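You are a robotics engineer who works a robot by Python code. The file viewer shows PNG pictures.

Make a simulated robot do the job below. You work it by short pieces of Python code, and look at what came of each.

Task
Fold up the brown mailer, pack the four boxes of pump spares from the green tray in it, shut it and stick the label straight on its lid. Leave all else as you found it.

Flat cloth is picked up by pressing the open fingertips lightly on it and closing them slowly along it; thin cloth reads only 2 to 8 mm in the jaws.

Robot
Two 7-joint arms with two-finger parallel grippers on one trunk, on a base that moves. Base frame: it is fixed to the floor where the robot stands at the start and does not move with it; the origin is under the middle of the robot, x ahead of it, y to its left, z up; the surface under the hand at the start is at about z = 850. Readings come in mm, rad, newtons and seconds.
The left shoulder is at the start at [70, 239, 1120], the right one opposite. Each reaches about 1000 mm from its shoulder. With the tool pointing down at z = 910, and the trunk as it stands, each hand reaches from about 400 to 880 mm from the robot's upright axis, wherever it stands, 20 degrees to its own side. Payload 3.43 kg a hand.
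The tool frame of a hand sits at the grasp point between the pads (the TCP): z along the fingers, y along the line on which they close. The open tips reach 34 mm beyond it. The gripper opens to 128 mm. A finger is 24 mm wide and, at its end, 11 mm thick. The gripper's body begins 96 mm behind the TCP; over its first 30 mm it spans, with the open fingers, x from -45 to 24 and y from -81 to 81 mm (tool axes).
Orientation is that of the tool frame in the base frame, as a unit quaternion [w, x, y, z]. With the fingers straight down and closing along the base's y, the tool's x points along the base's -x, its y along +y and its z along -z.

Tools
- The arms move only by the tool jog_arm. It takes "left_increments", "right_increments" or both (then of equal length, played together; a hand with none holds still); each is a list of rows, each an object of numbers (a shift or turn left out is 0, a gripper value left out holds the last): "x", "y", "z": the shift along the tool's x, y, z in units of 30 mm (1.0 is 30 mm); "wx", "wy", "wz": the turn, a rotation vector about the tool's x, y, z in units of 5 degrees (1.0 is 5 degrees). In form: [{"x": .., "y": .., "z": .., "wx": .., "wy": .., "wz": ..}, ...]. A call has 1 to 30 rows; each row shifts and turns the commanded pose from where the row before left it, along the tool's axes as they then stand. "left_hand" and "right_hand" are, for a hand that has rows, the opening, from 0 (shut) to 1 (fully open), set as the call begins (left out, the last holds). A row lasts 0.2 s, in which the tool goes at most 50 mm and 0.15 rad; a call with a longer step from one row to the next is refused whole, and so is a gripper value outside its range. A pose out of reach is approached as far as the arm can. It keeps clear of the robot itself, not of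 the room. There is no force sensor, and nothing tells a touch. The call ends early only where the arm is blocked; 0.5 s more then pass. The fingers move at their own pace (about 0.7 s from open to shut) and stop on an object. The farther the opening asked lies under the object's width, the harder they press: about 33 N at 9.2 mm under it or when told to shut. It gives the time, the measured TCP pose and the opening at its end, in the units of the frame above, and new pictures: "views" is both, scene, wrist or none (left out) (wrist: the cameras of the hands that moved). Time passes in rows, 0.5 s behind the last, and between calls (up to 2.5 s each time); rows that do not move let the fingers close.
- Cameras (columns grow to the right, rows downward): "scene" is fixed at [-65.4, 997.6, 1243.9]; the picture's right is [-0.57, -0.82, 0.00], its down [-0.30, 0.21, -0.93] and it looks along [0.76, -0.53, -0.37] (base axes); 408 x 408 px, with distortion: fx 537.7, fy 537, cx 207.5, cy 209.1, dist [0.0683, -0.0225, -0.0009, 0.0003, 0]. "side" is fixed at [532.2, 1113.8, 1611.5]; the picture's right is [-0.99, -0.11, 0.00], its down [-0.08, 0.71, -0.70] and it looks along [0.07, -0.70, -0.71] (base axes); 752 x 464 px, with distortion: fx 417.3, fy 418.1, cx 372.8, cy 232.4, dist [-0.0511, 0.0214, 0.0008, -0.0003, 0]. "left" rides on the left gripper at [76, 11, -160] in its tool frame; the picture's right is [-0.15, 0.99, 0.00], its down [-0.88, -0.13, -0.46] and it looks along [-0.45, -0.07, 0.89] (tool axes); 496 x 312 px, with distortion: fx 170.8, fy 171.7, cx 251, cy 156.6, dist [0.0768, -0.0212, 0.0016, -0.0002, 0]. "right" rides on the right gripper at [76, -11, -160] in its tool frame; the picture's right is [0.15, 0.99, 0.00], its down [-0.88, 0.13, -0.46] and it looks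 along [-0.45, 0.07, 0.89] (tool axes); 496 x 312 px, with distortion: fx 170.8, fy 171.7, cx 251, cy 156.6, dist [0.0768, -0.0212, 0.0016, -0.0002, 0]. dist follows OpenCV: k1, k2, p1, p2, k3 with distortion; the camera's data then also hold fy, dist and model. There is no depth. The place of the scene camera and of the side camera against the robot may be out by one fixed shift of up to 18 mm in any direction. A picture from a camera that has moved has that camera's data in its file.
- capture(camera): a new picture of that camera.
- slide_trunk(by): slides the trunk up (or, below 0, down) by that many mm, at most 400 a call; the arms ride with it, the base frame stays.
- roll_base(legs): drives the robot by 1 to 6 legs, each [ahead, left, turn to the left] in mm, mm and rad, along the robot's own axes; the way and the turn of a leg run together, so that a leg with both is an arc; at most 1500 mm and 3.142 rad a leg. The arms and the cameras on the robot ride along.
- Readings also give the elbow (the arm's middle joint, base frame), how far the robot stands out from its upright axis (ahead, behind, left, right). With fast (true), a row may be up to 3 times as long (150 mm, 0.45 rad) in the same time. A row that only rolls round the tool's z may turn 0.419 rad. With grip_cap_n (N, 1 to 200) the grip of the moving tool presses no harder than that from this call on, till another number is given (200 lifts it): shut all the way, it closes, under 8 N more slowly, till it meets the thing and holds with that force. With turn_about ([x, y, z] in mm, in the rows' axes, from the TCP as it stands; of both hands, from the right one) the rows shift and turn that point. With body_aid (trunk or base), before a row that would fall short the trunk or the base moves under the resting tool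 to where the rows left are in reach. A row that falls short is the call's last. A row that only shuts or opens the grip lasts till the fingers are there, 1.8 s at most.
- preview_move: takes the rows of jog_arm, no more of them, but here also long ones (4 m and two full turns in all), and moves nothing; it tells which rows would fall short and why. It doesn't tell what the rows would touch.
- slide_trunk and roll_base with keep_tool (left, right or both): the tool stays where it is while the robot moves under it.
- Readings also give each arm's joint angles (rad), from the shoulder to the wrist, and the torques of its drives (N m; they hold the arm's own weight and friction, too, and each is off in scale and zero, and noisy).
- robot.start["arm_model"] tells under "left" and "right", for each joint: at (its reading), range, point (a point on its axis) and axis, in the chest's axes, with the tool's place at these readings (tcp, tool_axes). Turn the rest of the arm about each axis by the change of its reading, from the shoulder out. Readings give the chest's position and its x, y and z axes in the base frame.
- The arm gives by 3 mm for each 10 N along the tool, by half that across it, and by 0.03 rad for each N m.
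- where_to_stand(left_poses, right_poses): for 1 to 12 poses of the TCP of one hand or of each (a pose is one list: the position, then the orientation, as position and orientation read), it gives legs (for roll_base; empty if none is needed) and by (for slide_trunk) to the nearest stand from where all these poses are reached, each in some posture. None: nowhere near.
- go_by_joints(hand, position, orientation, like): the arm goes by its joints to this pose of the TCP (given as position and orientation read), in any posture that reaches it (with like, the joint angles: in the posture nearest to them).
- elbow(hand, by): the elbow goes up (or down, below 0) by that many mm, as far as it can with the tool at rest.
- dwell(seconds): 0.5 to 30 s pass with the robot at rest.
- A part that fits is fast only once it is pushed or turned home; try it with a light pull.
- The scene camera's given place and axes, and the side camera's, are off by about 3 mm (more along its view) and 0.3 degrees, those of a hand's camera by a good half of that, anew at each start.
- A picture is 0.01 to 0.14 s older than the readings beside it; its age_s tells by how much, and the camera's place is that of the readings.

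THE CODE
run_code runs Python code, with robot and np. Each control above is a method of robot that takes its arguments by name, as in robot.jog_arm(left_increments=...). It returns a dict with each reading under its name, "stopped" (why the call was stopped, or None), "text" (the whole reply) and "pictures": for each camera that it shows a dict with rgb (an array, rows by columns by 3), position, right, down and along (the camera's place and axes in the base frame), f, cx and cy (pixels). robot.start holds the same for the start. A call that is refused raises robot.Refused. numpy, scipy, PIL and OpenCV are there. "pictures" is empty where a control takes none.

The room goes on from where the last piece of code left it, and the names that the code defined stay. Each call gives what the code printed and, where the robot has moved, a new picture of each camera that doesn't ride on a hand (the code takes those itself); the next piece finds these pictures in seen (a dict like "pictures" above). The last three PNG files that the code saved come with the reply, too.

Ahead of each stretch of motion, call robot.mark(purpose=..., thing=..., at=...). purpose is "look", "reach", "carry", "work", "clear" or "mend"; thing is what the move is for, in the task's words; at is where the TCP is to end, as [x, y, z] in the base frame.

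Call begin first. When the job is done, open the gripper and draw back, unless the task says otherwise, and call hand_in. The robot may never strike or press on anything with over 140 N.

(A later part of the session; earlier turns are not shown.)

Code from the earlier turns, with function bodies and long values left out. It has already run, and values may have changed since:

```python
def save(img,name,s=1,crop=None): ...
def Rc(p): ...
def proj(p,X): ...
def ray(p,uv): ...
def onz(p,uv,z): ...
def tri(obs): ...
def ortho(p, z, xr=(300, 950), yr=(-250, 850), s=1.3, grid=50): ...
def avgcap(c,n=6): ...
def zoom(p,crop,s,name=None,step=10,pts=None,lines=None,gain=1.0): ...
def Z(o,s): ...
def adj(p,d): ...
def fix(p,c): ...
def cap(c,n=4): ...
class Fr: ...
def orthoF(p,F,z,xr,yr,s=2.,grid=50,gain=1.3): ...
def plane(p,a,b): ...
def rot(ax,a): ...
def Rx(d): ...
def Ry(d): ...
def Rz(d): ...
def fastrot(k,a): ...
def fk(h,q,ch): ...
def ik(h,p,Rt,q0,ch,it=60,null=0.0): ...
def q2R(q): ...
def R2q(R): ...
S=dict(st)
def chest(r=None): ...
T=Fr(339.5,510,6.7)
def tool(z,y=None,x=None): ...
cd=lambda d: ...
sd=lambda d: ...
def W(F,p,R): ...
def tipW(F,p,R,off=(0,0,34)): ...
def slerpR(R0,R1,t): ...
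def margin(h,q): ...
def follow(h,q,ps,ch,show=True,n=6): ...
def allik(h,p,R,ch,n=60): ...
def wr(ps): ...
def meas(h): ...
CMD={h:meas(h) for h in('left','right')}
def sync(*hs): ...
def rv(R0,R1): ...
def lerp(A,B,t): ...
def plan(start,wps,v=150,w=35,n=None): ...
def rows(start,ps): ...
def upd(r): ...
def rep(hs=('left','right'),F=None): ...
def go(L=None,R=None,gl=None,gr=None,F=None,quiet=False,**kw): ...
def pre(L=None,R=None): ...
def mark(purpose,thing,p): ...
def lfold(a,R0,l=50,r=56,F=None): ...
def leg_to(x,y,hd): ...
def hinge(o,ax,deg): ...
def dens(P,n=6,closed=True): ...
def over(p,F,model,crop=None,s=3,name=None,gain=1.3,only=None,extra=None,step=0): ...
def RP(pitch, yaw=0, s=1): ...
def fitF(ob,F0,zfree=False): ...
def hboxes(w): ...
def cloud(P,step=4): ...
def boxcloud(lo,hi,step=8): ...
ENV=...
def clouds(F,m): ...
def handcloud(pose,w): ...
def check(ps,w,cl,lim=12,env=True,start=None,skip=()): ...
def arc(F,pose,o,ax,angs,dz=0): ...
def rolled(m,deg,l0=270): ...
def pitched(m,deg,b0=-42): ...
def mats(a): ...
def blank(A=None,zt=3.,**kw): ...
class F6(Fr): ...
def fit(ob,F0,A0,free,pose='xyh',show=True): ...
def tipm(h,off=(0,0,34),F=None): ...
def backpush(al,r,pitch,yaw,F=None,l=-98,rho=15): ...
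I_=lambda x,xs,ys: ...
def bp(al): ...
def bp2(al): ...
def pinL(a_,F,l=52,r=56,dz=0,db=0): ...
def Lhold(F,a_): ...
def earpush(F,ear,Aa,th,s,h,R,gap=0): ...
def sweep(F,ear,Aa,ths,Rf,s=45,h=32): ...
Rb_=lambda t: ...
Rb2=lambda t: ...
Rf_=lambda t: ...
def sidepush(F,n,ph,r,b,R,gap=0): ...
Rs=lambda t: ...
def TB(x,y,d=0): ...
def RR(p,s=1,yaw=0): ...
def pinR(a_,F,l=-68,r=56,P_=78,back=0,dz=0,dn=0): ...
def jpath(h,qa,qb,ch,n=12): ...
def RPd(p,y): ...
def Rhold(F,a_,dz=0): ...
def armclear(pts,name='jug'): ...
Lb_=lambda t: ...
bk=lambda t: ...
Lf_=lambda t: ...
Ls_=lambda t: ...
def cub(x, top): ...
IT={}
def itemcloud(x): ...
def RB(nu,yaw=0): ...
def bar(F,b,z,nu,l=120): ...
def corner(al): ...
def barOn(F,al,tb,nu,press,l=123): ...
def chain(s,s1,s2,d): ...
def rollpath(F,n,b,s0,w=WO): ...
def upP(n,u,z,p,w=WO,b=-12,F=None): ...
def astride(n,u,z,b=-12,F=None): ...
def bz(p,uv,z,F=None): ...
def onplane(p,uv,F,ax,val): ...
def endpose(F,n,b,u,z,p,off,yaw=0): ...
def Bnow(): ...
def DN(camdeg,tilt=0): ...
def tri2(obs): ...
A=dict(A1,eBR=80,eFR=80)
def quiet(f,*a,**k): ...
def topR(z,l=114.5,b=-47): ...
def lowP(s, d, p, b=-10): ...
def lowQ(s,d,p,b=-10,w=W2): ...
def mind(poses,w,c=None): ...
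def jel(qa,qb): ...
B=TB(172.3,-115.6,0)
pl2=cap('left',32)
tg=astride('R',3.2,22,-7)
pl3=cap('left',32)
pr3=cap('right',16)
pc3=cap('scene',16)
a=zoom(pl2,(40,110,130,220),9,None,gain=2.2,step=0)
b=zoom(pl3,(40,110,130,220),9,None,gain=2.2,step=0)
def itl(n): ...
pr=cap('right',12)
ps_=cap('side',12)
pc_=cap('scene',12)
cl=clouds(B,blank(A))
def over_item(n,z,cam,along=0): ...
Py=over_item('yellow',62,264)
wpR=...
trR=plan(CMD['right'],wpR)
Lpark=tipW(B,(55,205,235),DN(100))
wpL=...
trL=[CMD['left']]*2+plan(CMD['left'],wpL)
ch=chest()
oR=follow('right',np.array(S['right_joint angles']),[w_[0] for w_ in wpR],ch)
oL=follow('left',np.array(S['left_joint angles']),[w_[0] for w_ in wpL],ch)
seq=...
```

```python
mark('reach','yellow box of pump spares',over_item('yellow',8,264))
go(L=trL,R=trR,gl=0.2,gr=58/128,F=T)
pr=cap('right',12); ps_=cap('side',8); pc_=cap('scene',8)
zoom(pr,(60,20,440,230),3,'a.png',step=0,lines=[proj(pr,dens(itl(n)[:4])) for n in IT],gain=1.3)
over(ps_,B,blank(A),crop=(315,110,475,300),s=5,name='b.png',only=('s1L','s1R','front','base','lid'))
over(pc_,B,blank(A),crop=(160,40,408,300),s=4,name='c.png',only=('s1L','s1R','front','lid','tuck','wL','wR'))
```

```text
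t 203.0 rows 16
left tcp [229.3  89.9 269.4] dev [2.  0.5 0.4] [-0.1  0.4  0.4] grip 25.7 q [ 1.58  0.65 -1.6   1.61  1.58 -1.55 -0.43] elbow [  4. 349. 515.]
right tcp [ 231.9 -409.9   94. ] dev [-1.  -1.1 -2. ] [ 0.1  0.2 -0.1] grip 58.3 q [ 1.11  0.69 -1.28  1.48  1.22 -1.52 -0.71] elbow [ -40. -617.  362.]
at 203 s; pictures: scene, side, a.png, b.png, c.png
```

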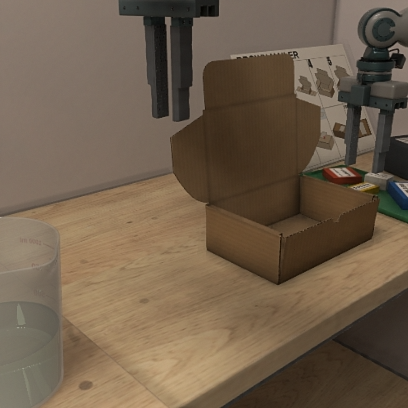

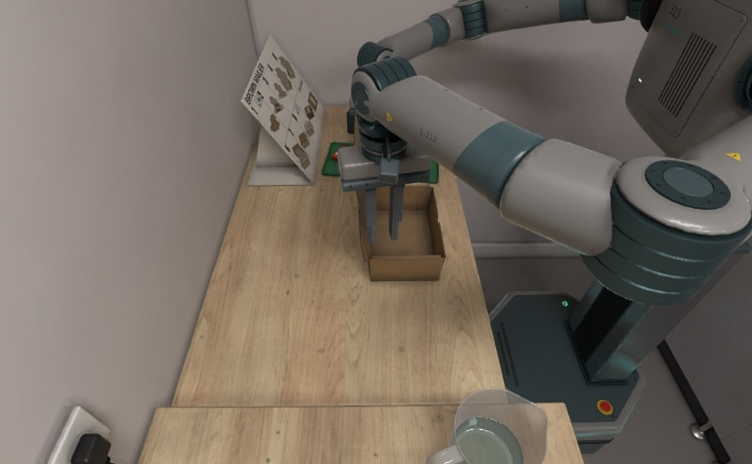

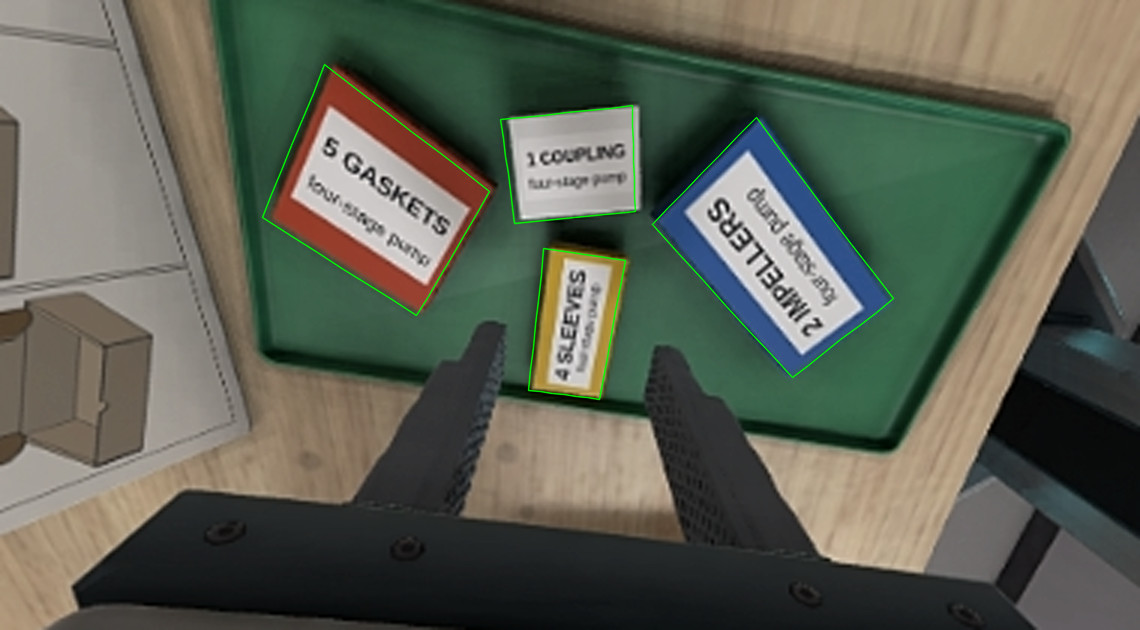

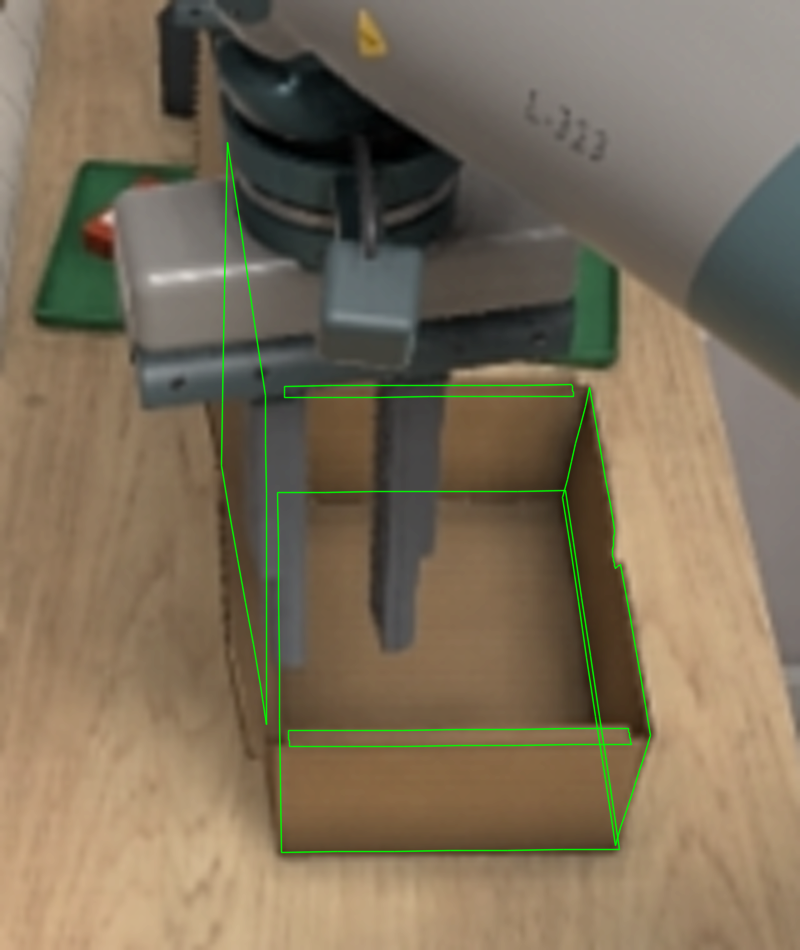

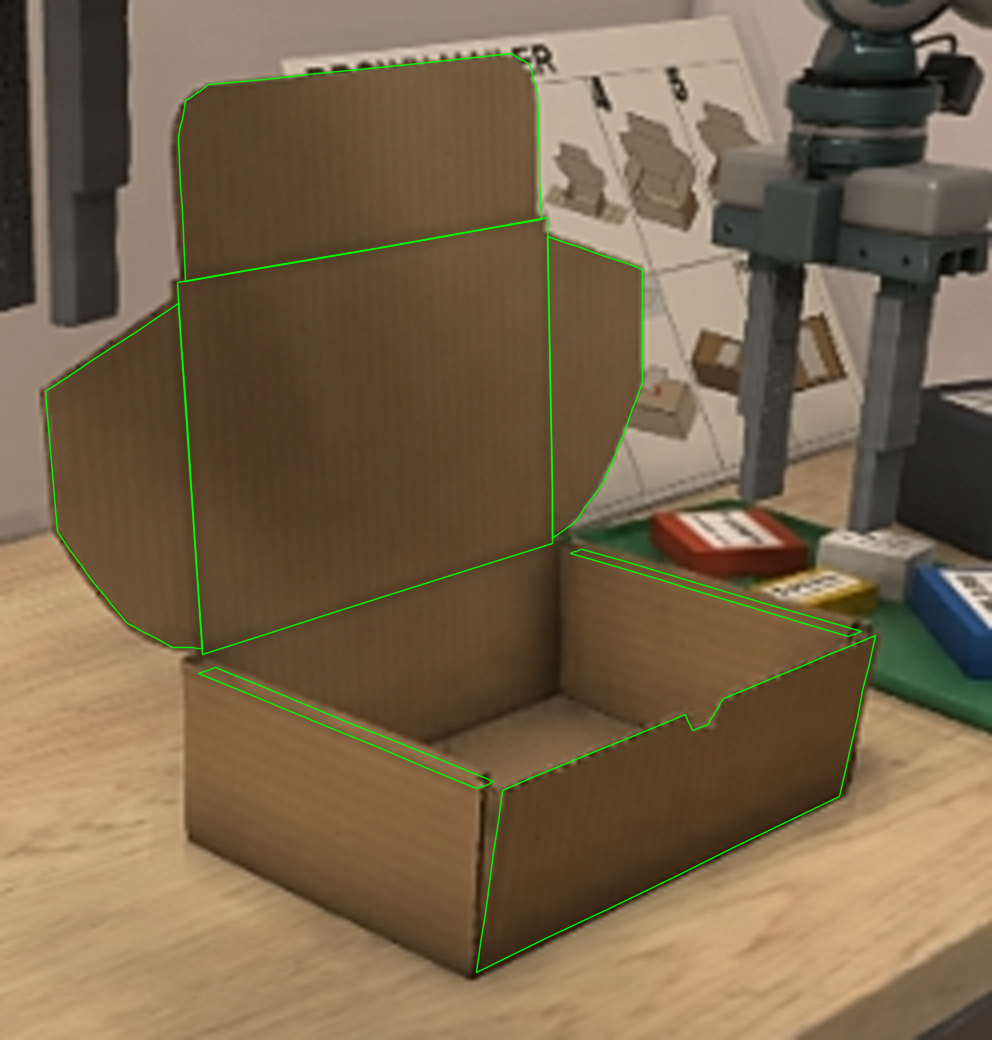

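```python
pr_y=pr
a=zoom(pr3,(0,130,160,240),7,'a.png',step=10,gain=1.5)
b=zoom(pr_y,(135,35,365,160),6,'b.png',step=10,gain=1.3)
```

```text
at 203 s; pictures: a.png, b.png
```

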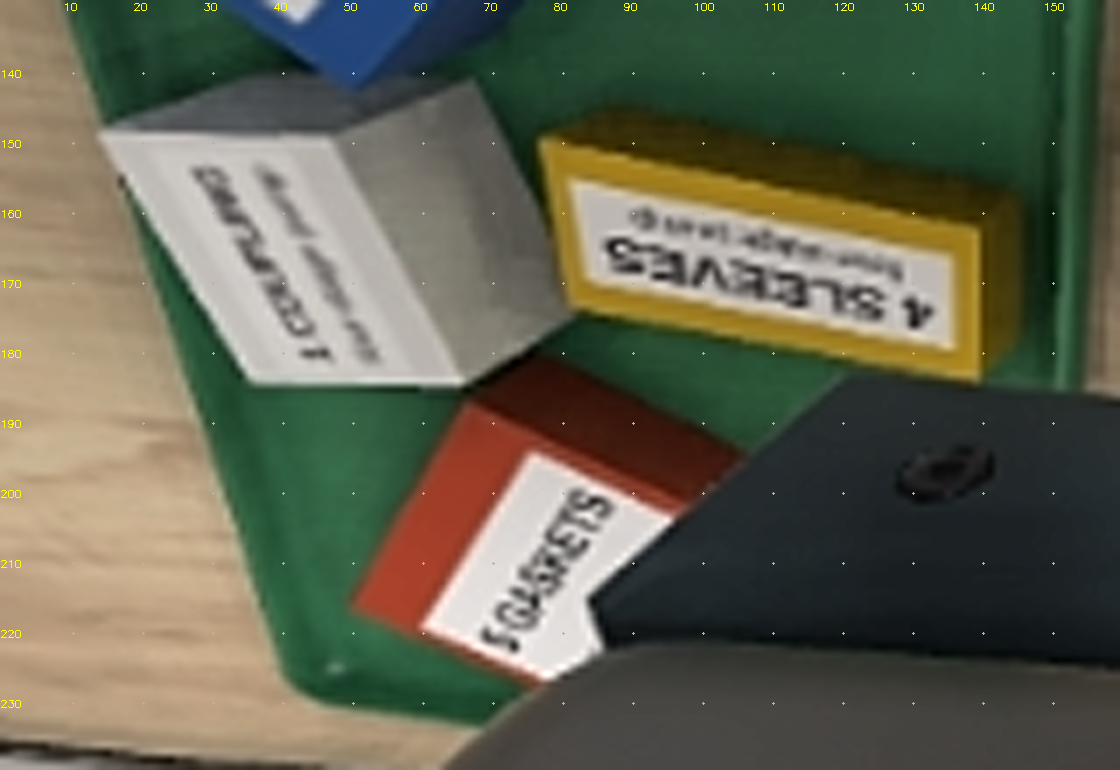

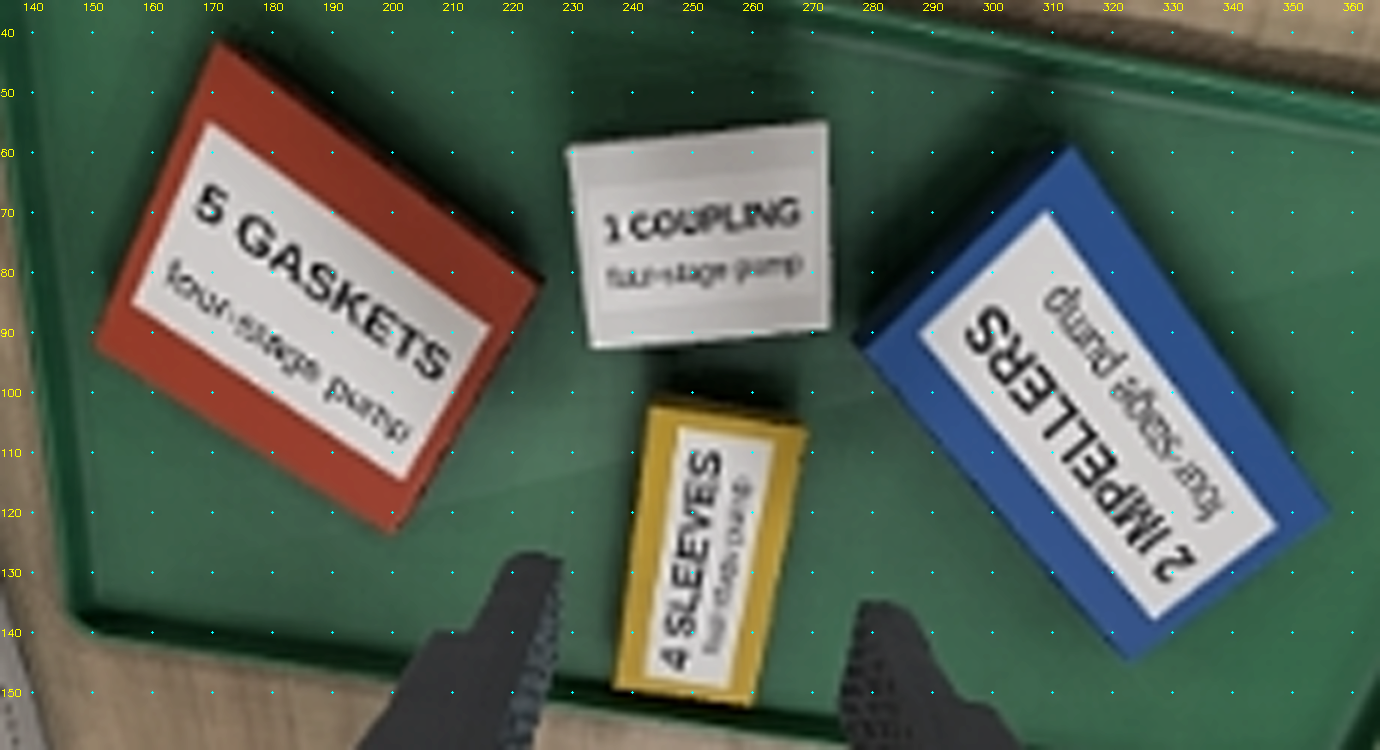

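```python
pairs={'y1':((76.5,149.3),(269.3,106)),'y2':((139.4,162),(259.8,152.3)),'y3':((139.4,184),(236.8,149.3)),'y4':((81,173.5),(243,102.3)),
'w1':((13.8,148.3),(272.7,54.8)),'w2':((47,149.2),(273.2,89.5)),'w3':((66.3,184.7),(233,92.8)),'w4':((35.2,184.3),(228.8,59)),
'r1':((66.3,187),(224.8,82.5)),'r2':((49.7,216.2),(170.8,41.2)),'rl1':((75.3,194),(216.7,89.2)),'rl2':((59.6,219),(169.3,54.8)),'b1':((50.3,142.7),(313,58.7))}
P3={}
for k,(a_,b_) in pairs.items():
    X,e=tri2([(pr3,np.array(a_)),(pr_y,np.array(b_))]); P3[k]=X; print(k,X.round(1),e)
# heights: bottom corner below a top corner
for k,uv in (('y2',(145.3,158.3)),('y1',(87,144.6)),('w2',(67.3,140.8)),('r1',(76.5,180.3))):
    zz=np.linspace(-10,20,121); d_=[np.linalg.norm(proj(pr3,T.w([P3[k][0],P3[k][1],z]))[0]-uv) for z in zz]; print(k,'bottom z',zz[np.argmin(d_)],round(min(d_),1))
top={'red':([(170.8,41.2),(224.8,82.5),(200.3,123.7),(150,92.3)],'r'),'white':([(272.7,54.8),(273.2,89.5),(233,92.8),(228.8,59)],'w'),'yellow':([(269.3,106),(259.8,152.3),(236.8,149.3),(243,102.3)],'y'),'blue':([(313,58.7),(356.5,119.7),(322.7,144.5),(278.8,92.8)],'b')}
for n,(uv,c) in top.items():
    z=np.mean([v_[2] for k,v_ in P3.items() if k[0]==c]); Q=np.array([T.l(x) for x in onz(pr_y,uv,850+z)])
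    e_=[Q[(i+1)%4]-Q[i] for i in range(4)]; print(n,round(z,1),Q.mean(0).round(1),[(round(np.linalg.norm(x),1),round(np.degrees(np.arctan2(x[1],x[0]))%180,1)) for x in e_])
```

```text
y1 [ 210.6 -440.1   16.4] 1.2
y2 [ 218.7 -370.6   16.1] 0.8
y3 [ 254.  -374.7   16.4] 0.6
y4 [ 245.8 -443.8   16.9] 0.9
w1 [ 213.1 -497.5   26.1] 1.6
w2 [ 208.9 -461.7   26.4] 1.5
w3 [ 258.1 -456.2   26.2] 1.1
w4 [ 262.  -491.8   26.8] 1.0
r1 [ 269.1 -466.6   17.9] 1.2
r2 [ 327.5 -505.6   16.9] 1.3
rl1 [ 279.6 -458.4   18.1] 1.2
rl2 [ 331.2 -492.6   17.8] 0.9
b1 [ 189.1 -485.4    0.8] 26.5
y2 bottom z 4.25 1.6
y1 bottom z 1.75 1.1
w2 bottom z 2.0 0.9
r1 bottom z 3.25 1.1
red 17.7 [ 315.  -459.6   17.7] [(np.float64(70.1), np.float64(146.5)), (np.float64(64.9), np.float64(56.1)), (np.float64(69.5), np.float64(147.1)), (np.float64(65.7), np.float64(56.6))]
white 26.4 [ 234.  -477.5   26.4] [(np.float64(35.9), np.float64(96.8)), (np.float64(50.0), np.float64(6.4)), (np.float64(35.6), np.float64(96.7)), (np.float64(49.9), np.float64(6.7))]
yellow 16.4 [ 231.1 -408.1   16.4] [(np.float64(69.8), np.float64(82.9)), (np.float64(35.6), np.float64(173.8)), (np.float64(69.5), np.float64(83.0)), (np.float64(35.7), np.float64(174.3))]
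blue 0.8 [ 137.1 -438.9    0.8] [(np.float64(109.1), np.float64(136.6)), (np.float64(56.5), np.float64(45.8)), (np.float64(108.2), np.float64(136.3)), (np.float64(55.9), np.float64(46.8))]
at 203 s; pictures: none, as the robot has not moved
```

```python
from scipy.spatial import cKDTree
Q=np.array([T.l(x) for x in onz(pr_y,top['blue'][0],850+23.8)]); e_=[Q[(i+1)%4]-Q[i] for i in range(4)]
print(Q.mean(0).round(1),[(round(np.linalg.norm(x),1),round(np.degrees(np.arctan2(x[1],x[0]))%180,1)) for x in e_])
IT['yellow']=np.array([231.6,-408,83.4,69.5,35.7,16.4,2.7]); IT['white']=np.array([234.7,-477.2,6.7,50,35.8,26.4,2.7]); IT['red']=np.array([315.3,-459.6,-33.5,70,65,17.7,2.7])
IT['blue']=np.array([(Q.mean(0)[0]*2+147.7)/3,(Q.mean(0)[1]*2-443.3)/3,-43,100,52,23.8,2.7])
def itcloud(x,F=T): return F.w(boxcloud(np.array([-x[3]/2,-x[4]/2,x[6]]),np.array([x[3]/2,x[4]/2,x[5]]),5)@Rz(x[2]).T+[x[0],x[1],0])
for n in IT: ENV[n]=itcloud(IT[n])
def carrycheck(n,G,tr,cl,skip=('base','table','tray'),lim=15):
    loc=(ENV[n]-G[0])@G[1]; al={k:v_ for k,v_ in {**ENV,**cl}.items() if k!=n and k not in skip and k not in('wall','table2','jug')}; out={}
    fine=[lerp(a_,b_,t) for a_,b_ in zip(tr[:-1],tr[1:]) for t in(.33,.66,1)]
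    for k,c in al.items():
        kd=cKDTree(c); d_=[kd.query(loc@R.T+p)[0].min() for p,R in fine]
        if min(d_)<lim: out[k]=(round(min(d_),1),round(np.argmin(d_)/3,1))
    print('item close:',out); return out
ZG=7.3
G=over_item('yellow',ZG,263.4)
def carry(G,b,l,cam,camh,bm=10,lin=None):
    g=B.l(G[0]); R0=B.R.T@G[1]
    return [(W(B,g+[0,0,30],R0),dict(v=110,w=40,r=15)),(tipW(B,(bm,-195,104),DN(camh)),dict(v=210,w=40,r=25)),(tipW(B,(b,l-8 if lin is None else lin,104),DN(cam)),dict(v=210,w=40,r=14)),(tipW(B,(b,l,30),DN(cam)),dict(v=150,w=40)),(tipW(B,(b,l,ZG-.3),DN(cam)),dict(v=60))]
cw=carry(G,-32,-55,270,268); trC=plan(G,cw); print(len(trC))
carrycheck('yellow',G,trC,cl); check(trC,44,cl,lim=15,skip=('yellow','table','tray','base'))
trD=plan(CMD['right'],[(over_item('yellow',25,263.4),dict(v=120)),(G,dict(v=60))])
out=check(trD,58,cl,lim=15,skip=('table','tray'))
go(R=trD,F=T)
go(R=[CMD['right']],gr=(35.7-7)/128,F=T)
pr=cap('right',4); zoom(pr,(130,40,400,230),3,'a.png',step=0,gain=1.3)
```

```text
[ 146.1 -443.1   23.8] [(np.float64(99.2), np.float64(136.6)), (np.float64(51.3), np.float64(45.8)), (np.float64(98.3), np.float64(136.3)), (np.float64(50.8), np.float64(46.8))]
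13
item close: {'s1R': (np.float64(13.8), np.float64(7.3)), 's2R': (np.float64(14.9), np.float64(7.3))}
close: {'tip+/front': (10.4, 12), 'fin+/front': (7.8, 12)}
close: {'tip+/yellow': (11.1, 2.5), 'tip-/yellow': (11.1, 2.5)}
t 204.4 rows 5
right tcp [ 230.6 -407.5   41.8] dev [-1.   0.5  0.5] [0.  0.2 0.5] grip 58.3 q [ 1.04  0.66 -1.3   1.41  1.17 -1.44 -0.74] elbow [ -41. -603.  338.]
t 205.0 rows 1
right tcp [ 230.4 -407.7   41.7] dev [-1.2  0.3  0.4] [-0.1  0.3 -0.1] grip 35.1 q [ 1.04  0.66 -1.3   1.41  1.17 -1.44 -0.74] elbow [ -44. -601.  336.]
at 205 s; pictures: scene, side, a.png
```

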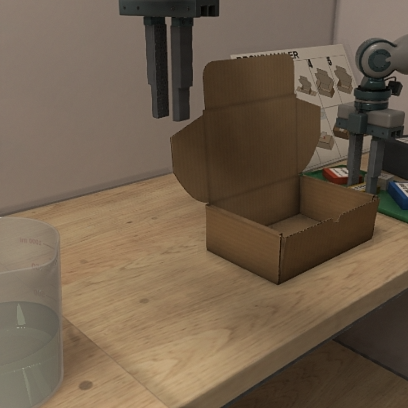

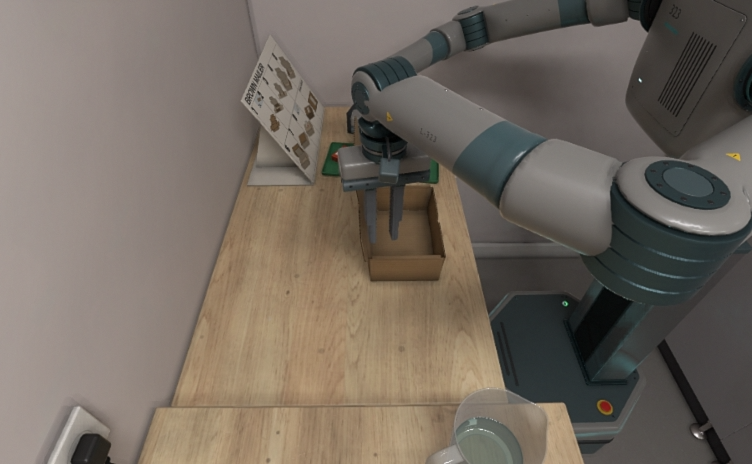

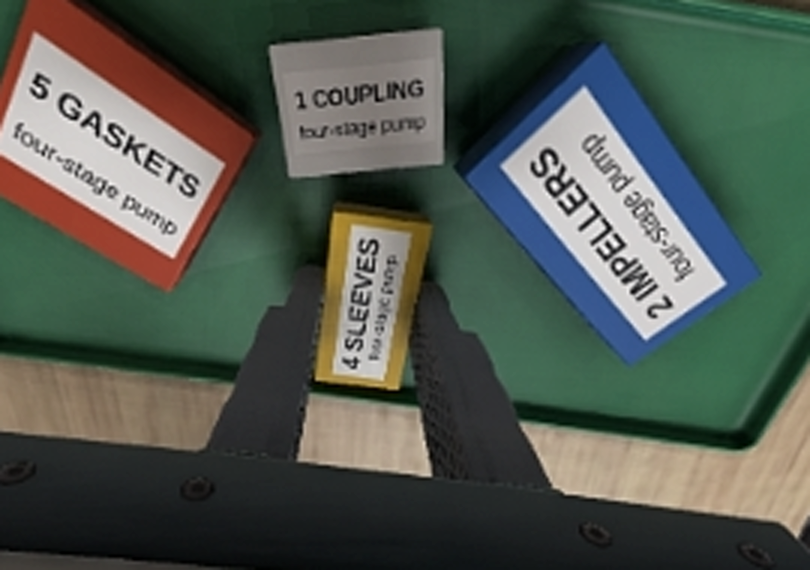

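```python
mark('carry','yellow box of pump spares',trC[-1])
go(R=trC,F=B)
pr=cap('right',4); pl=cap('left',4); zoom(pr,(100,30,420,230),3,'a.png',step=0,gain=1.5); zoom(pl,(0,0,496,312),2,'b.png',step=0,gain=1.3)
```

```text
t 208.8 rows 13
right tcp [-31.  -55.7  41.1] dev [ 1.  -0.7  0.1] [ 0.2 -0.  -0.1] grip 35.1 q [ 1.02  0.35 -1.41  1.64  1.05 -1.56 -0.32] elbow [  -3. -483.  298.]
at 209 s; pictures: scene, side, a.png, b.png
```

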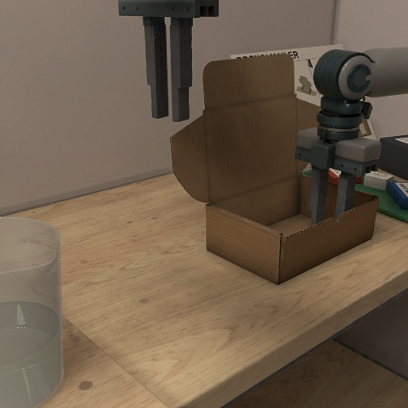

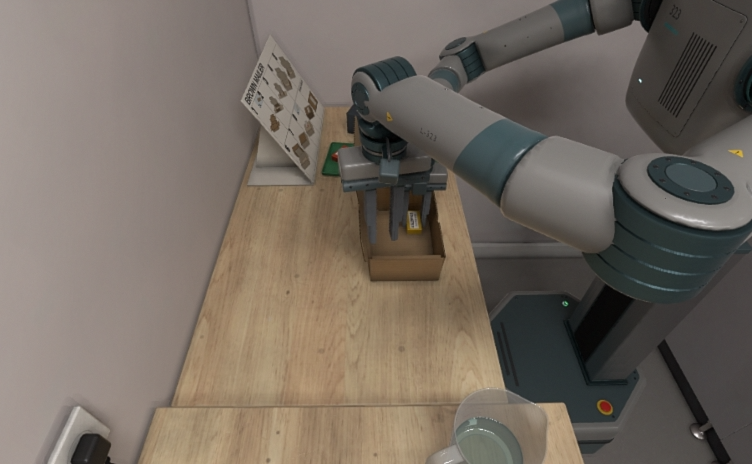

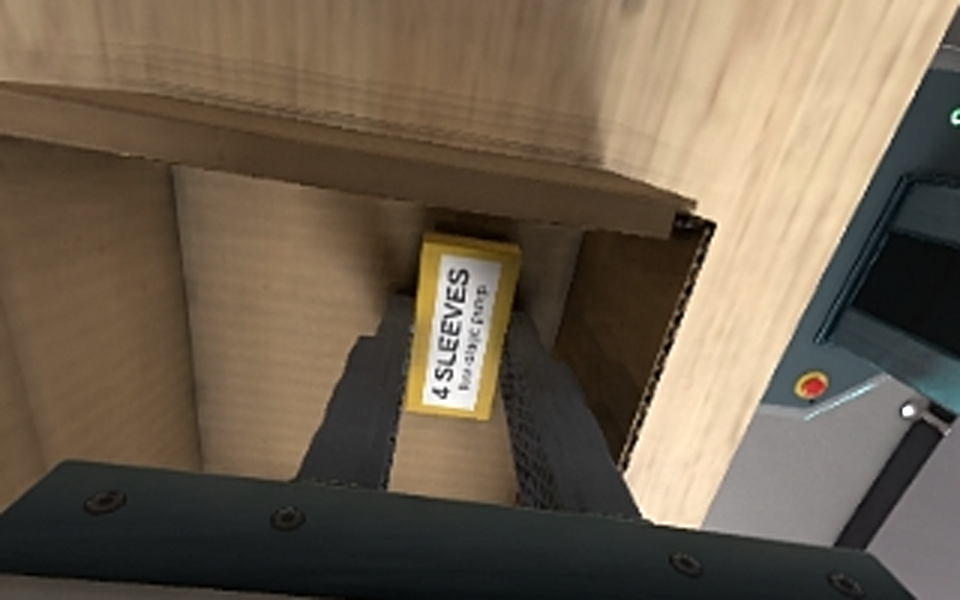

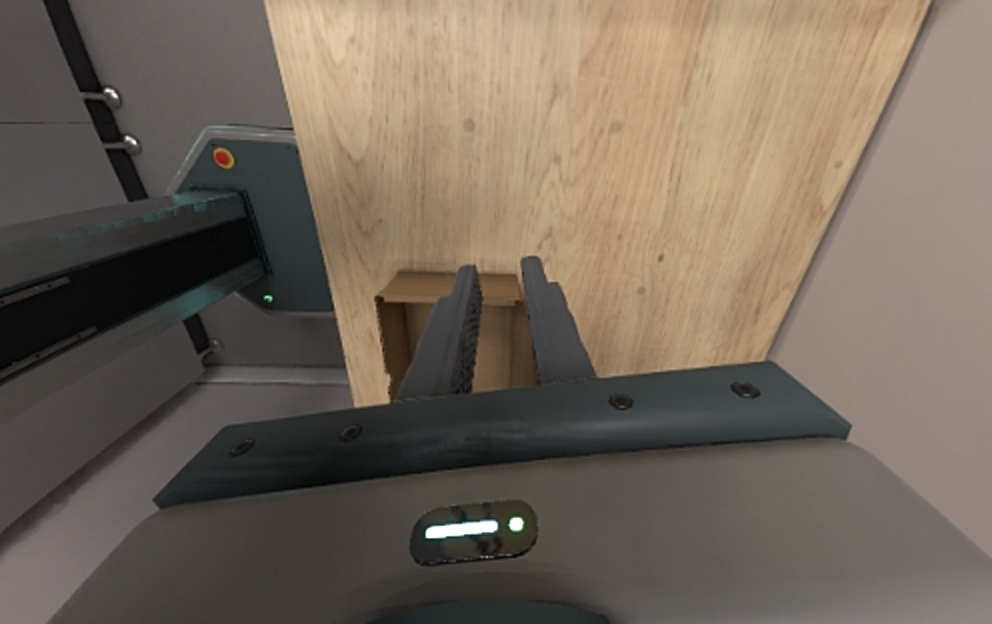

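```python
ENV['yellow']=itcloud(np.array([-31,-55.7,90,69.5,35.7,16.7,3]),B)
def back_to(n,cam,camh,bm=-10,zt=62):
    p,R=CMD['right']; g=B.l(p); R0=B.R.T@R
    return [(W(B,[g[0],g[1],34+100],R0),dict(v=170,w=40,r=15)),(tipW(B,(bm,-190,104),DN(camh)),dict(v=220,w=40,r=30)),(over_item(n,zt,cam),dict(v=190,w=40))]
trB=[CMD['right']]+plan(CMD['right'],back_to('blue',317,292,-28))
out=check(trB,44,cl,lim=12,skip=('table','tray','base')); assert min(v_[0] for v_ in out.values())>2.5
G=over_item('blue',ZG+1,317)
mark('reach','blue box of pump spares',G)
go(R=trB,gr=44/128,F=T)
pr=cap('right',4); zoom(pr,(130,40,400,230),3,'a.png',step=0,gain=1.3,lines=[proj(pr,dens(itl(n)[:4])) for n in ('blue','white','red')])
pc_=cap('scene',4); over(pc_,B,blank(A),crop=(160,140,408,300),s=4,name='c.png',only=('s1L','s1R','front'))
trD=plan(CMD['right'],[(over_item('blue',30,317),dict(v=100)),(G,dict(v=70))])
out=check(trD,72,cl,lim=15,skip=('table','tray'))
```

```text
close: {'tip+/yellow': (5.1, 0.5), 'tip-/yellow': (3.1, 0.5), 'tip+/front': (11.1, 0.5), 'fin+/front': (8.5, 0.5)}
t 212.3 rows 12
right tcp [ 145.8 -444.    96.8] dev [-0.9 -0.8  0.8] [ 0.   0.  -0.2] grip 44.0 q [ 1.1   0.9  -1.38  1.8   1.25 -1.46 -1.5 ] elbow [ -92. -684.  384.]
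close: {'tip+/blue': (10.0, 4), 'tip-/blue': (10.0, 2)}
at 212 s; pictures: scene, side, a.png, c.png
```

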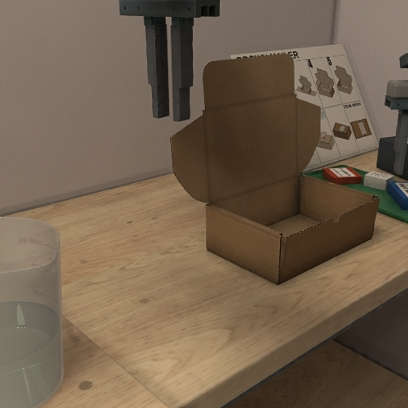

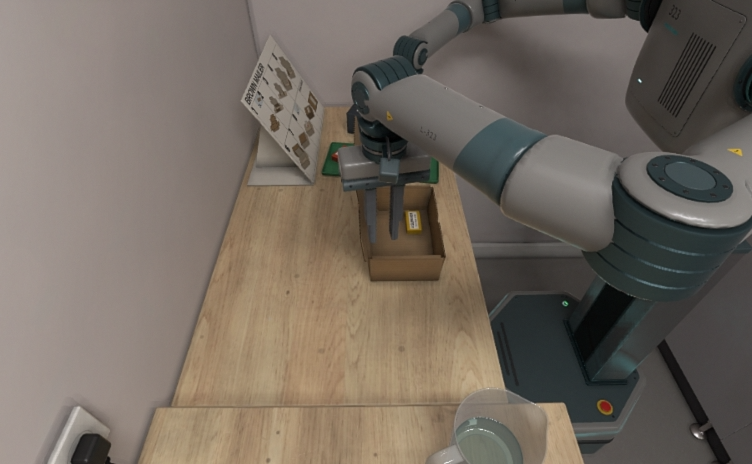

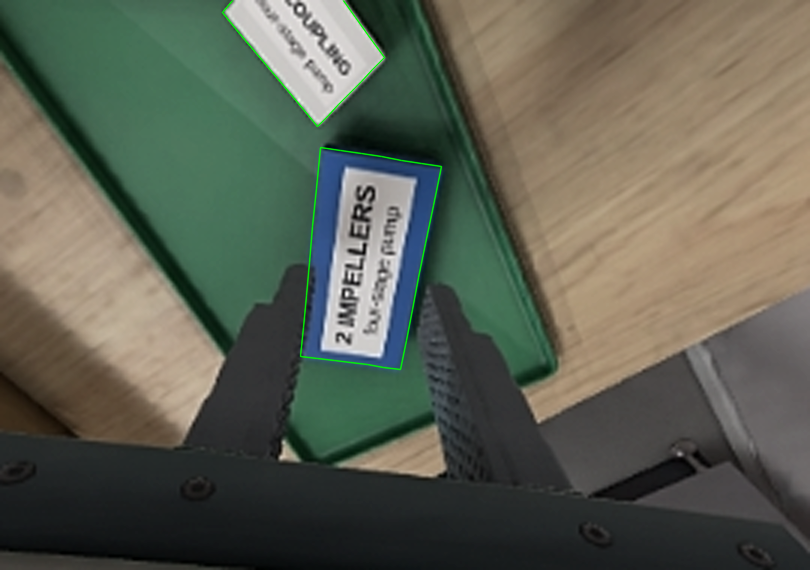

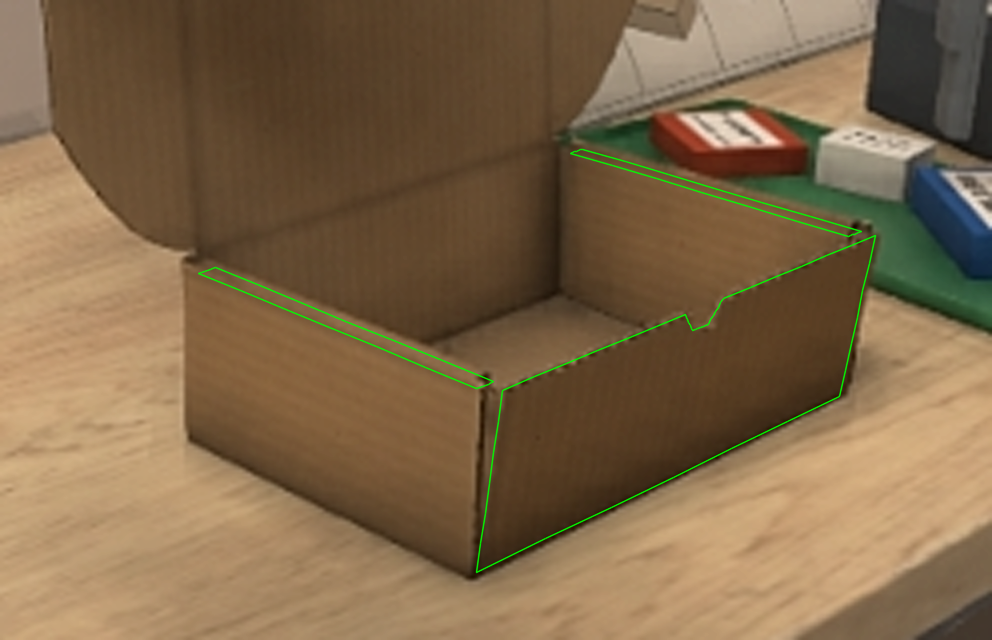

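```python
G=over_item('blue',ZG,317)
trD=plan(CMD['right'],[(over_item('blue',30,317),dict(v=100)),(G,dict(v=70))])
cw=carry(G,-24,46,270,290,bm=-26,lin=36); cw[1]=(tipW(B,(-26,-205,104),DN(292)),cw[1][1]); trC=plan(G,cw); print(len(trC))
o1=carrycheck('blue',G,trC,cl,lim=20); cl2=dict(cl,L=handcloud(meas('left'),26)); o2=check(trC,60,cl2,lim=20,skip=('blue','table','tray','base'))
assert min([v_[0] for v_ in list(o1.values())+list(o2.values())])>5
go(R=trD,gr=72/128,F=T)
go(R=[CMD['right']],gr=(51.3-8)/128,F=T)
assert 47<S['right_grip_width']<54
mark('carry','blue box of pump spares',trC[-1])
go(R=trC,F=B)
pr=cap('right',4); zoom(pr,(100,10,420,230),3,'a.png',step=0,gain=1.5)
```

```text
16
item close: {'white': (np.float64(9.4), np.float64(0.0)), 'yellow': (np.float64(17.0), np.float64(13.3)), 'eBL': (np.float64(19.2), np.float64(13.3)), 'eFL': (np.float64(19.0), np.float64(12.7)), 's1L': (np.float64(18.9), np.float64(11.3)), 's2L': (np.float64(16.5), np.float64(14.7))}
close: {'tip+/front': (10.4, 15), 'fin+/front': (7.8, 15)}
t 213.7 rows 5
right tcp [ 145.6 -441.7   41.9] dev [-1.1  1.5  0.6] [0.1 0.2 0.2] grip 72.4 q [ 1.03  0.87 -1.4   1.72  1.19 -1.37 -1.54] elbow [ -93. -671.  357.]
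t 214.3 rows 1
right tcp [ 145.3 -442.    41.7] dev [-1.3  1.2  0.4] [ 0.1  0.3 -0.1] grip 51.7 q [ 1.03  0.87 -1.4   1.72  1.18 -1.37 -1.53] elbow [ -95. -670.  357.]
t 217.9 rows 16
right tcp [-24.3  49.5  46.2] dev [-0.3  3.5  5.2] [-0.4 -0.1  0. ] grip 51.7 q [ 1.04  0.11 -1.42  1.42  1.04 -1.58 -0.3 ] elbow [  18. -381.  302.]
at 218 s; pictures: scene, side, a.png
```

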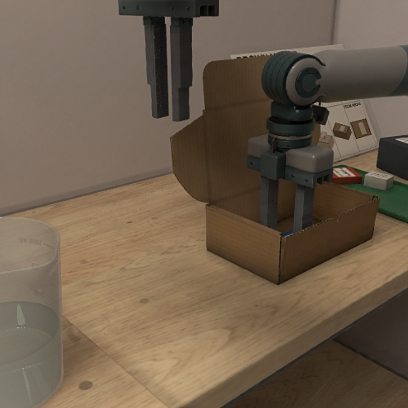

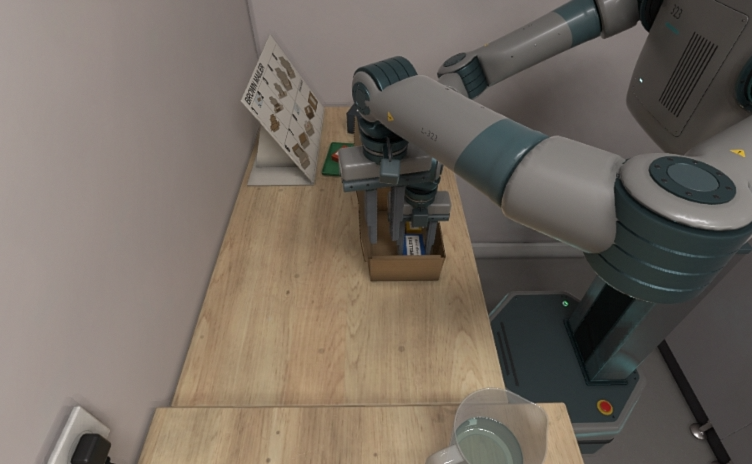

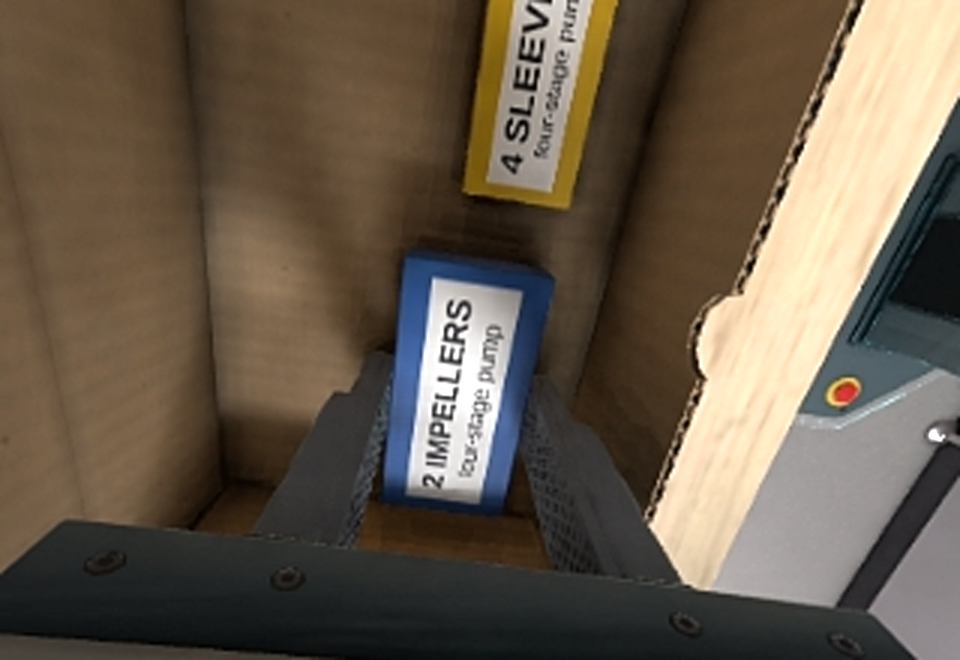

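```python
r=robot.capture(camera='right'); print([k for k in r]); print(r['text'][:900])
p_=r['pictures']['right']; print(B.l(np.array(p_['position'])), B.l(np.array(pr['position'])))
print(S['right_joint torques'])
x=np.array([-24.3,49.5,90,99.5,51.7,24+4.5,3+4.5]); t_=B.w(cub(x,1)); b_=B.w(cub(x,0))
zoom(pr,(180,10,340,200),5,'a.png',step=0,gain=1.7,lines=[proj(pr,dens(t_)),(proj(pr,dens(b_)),(255,80,80)),proj(pr,dens(B.w(np.array([[-75,112,3],[75,112,3],[75,-112,3],[-75,-112,3.]]))))])
```

```text
['stopped', 'text', 'taken', 'pictures']
taken
[-12.72327966 -25.07867758 205.4       ] [-12.72327966 -25.07867758 205.4       ]
[16.93, -2.0, 4.52, 1.39, -0.05, -0.32, 0.05]
at 218 s; pictures: a.png
```

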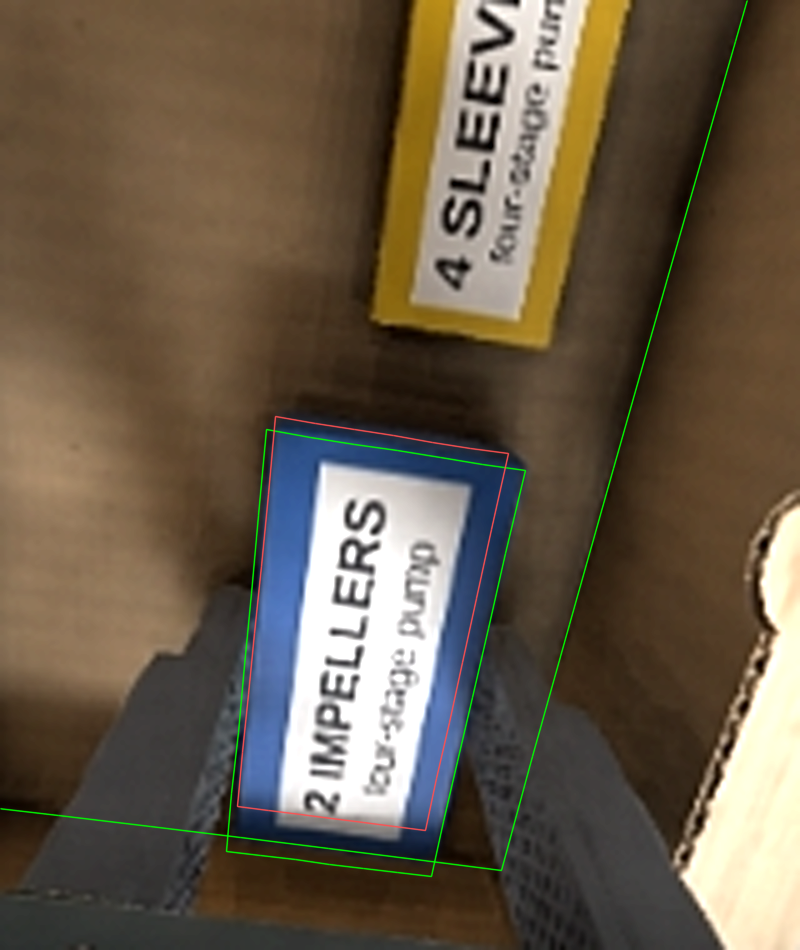

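```python
tg=tipW(B,(-24,44,ZG-.3-3.5),DN(270))
go(R=plan(CMD['right'],[tg],n=2),F=B); print(S['right_joint torques'])
```

```text
t 218.4 rows 2
right tcp [-24.3  49.5  46.1] dev [-0.3  5.5  8.6] [-0.4 -0.1  0. ] grip 51.7 q [ 1.04  0.11 -1.42  1.42  1.04 -1.58 -0.3 ] elbow [  18. -381.  302.]
[13.86, 2.23, 2.47, -0.22, -0.36, -0.26, -0.08]
at 218 s; pictures: scene, side
```

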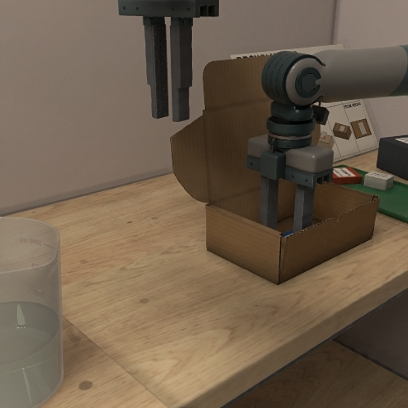

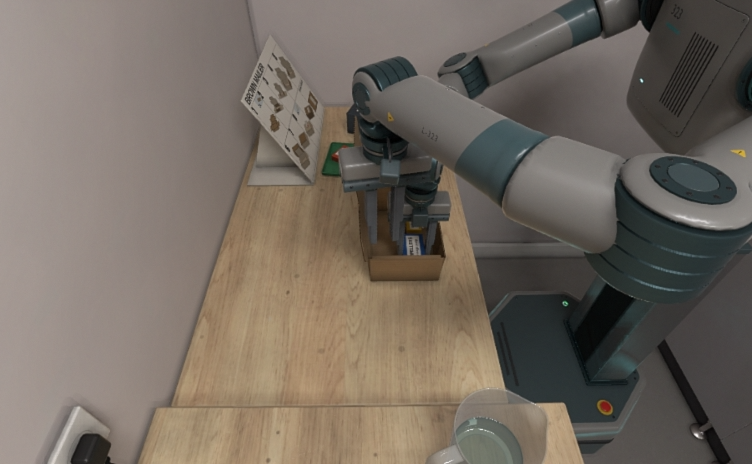

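```python
pr=cap('right',12)
zoom(pr,(215,85,305,190),10,'a.png',step=10,gain=1.5)
Ql=np.array([T.l(x) for x in onz(pr_y,[(308.7,69.7),(347.3,122),(327,138),(287.8,90)],850+23.8)]); print([np.linalg.norm(Ql[(i+1)%4]-Ql[i]).round(1) for i in range(4)],Ql.mean(0))
ps_=cap('side',16); pc_=cap('scene',16)
over(ps_,B,blank(A),crop=(385,205,455,285),s=11,name='b.png',only=('s1L','front','base'),extra=[B.w(cub(np.array([-24.3,49.5,90,99.5,51.7,24,3]),1))])
over(pc_,B,blank(A),crop=(235,150,345,290),s=7,name='c.png',only=('s1L','front'),gain=1.6,extra=[B.w(cub(np.array([-24.3,49.5,90,99.5,51.7,24,3]),1))])
```

```text
[np.float64(87.9), np.float64(31.5), np.float64(88.7), np.float64(31.0)] [ 145.89023026 -442.95599858   23.8       ]
at 218 s; pictures: a.png, b.png, c.png
```

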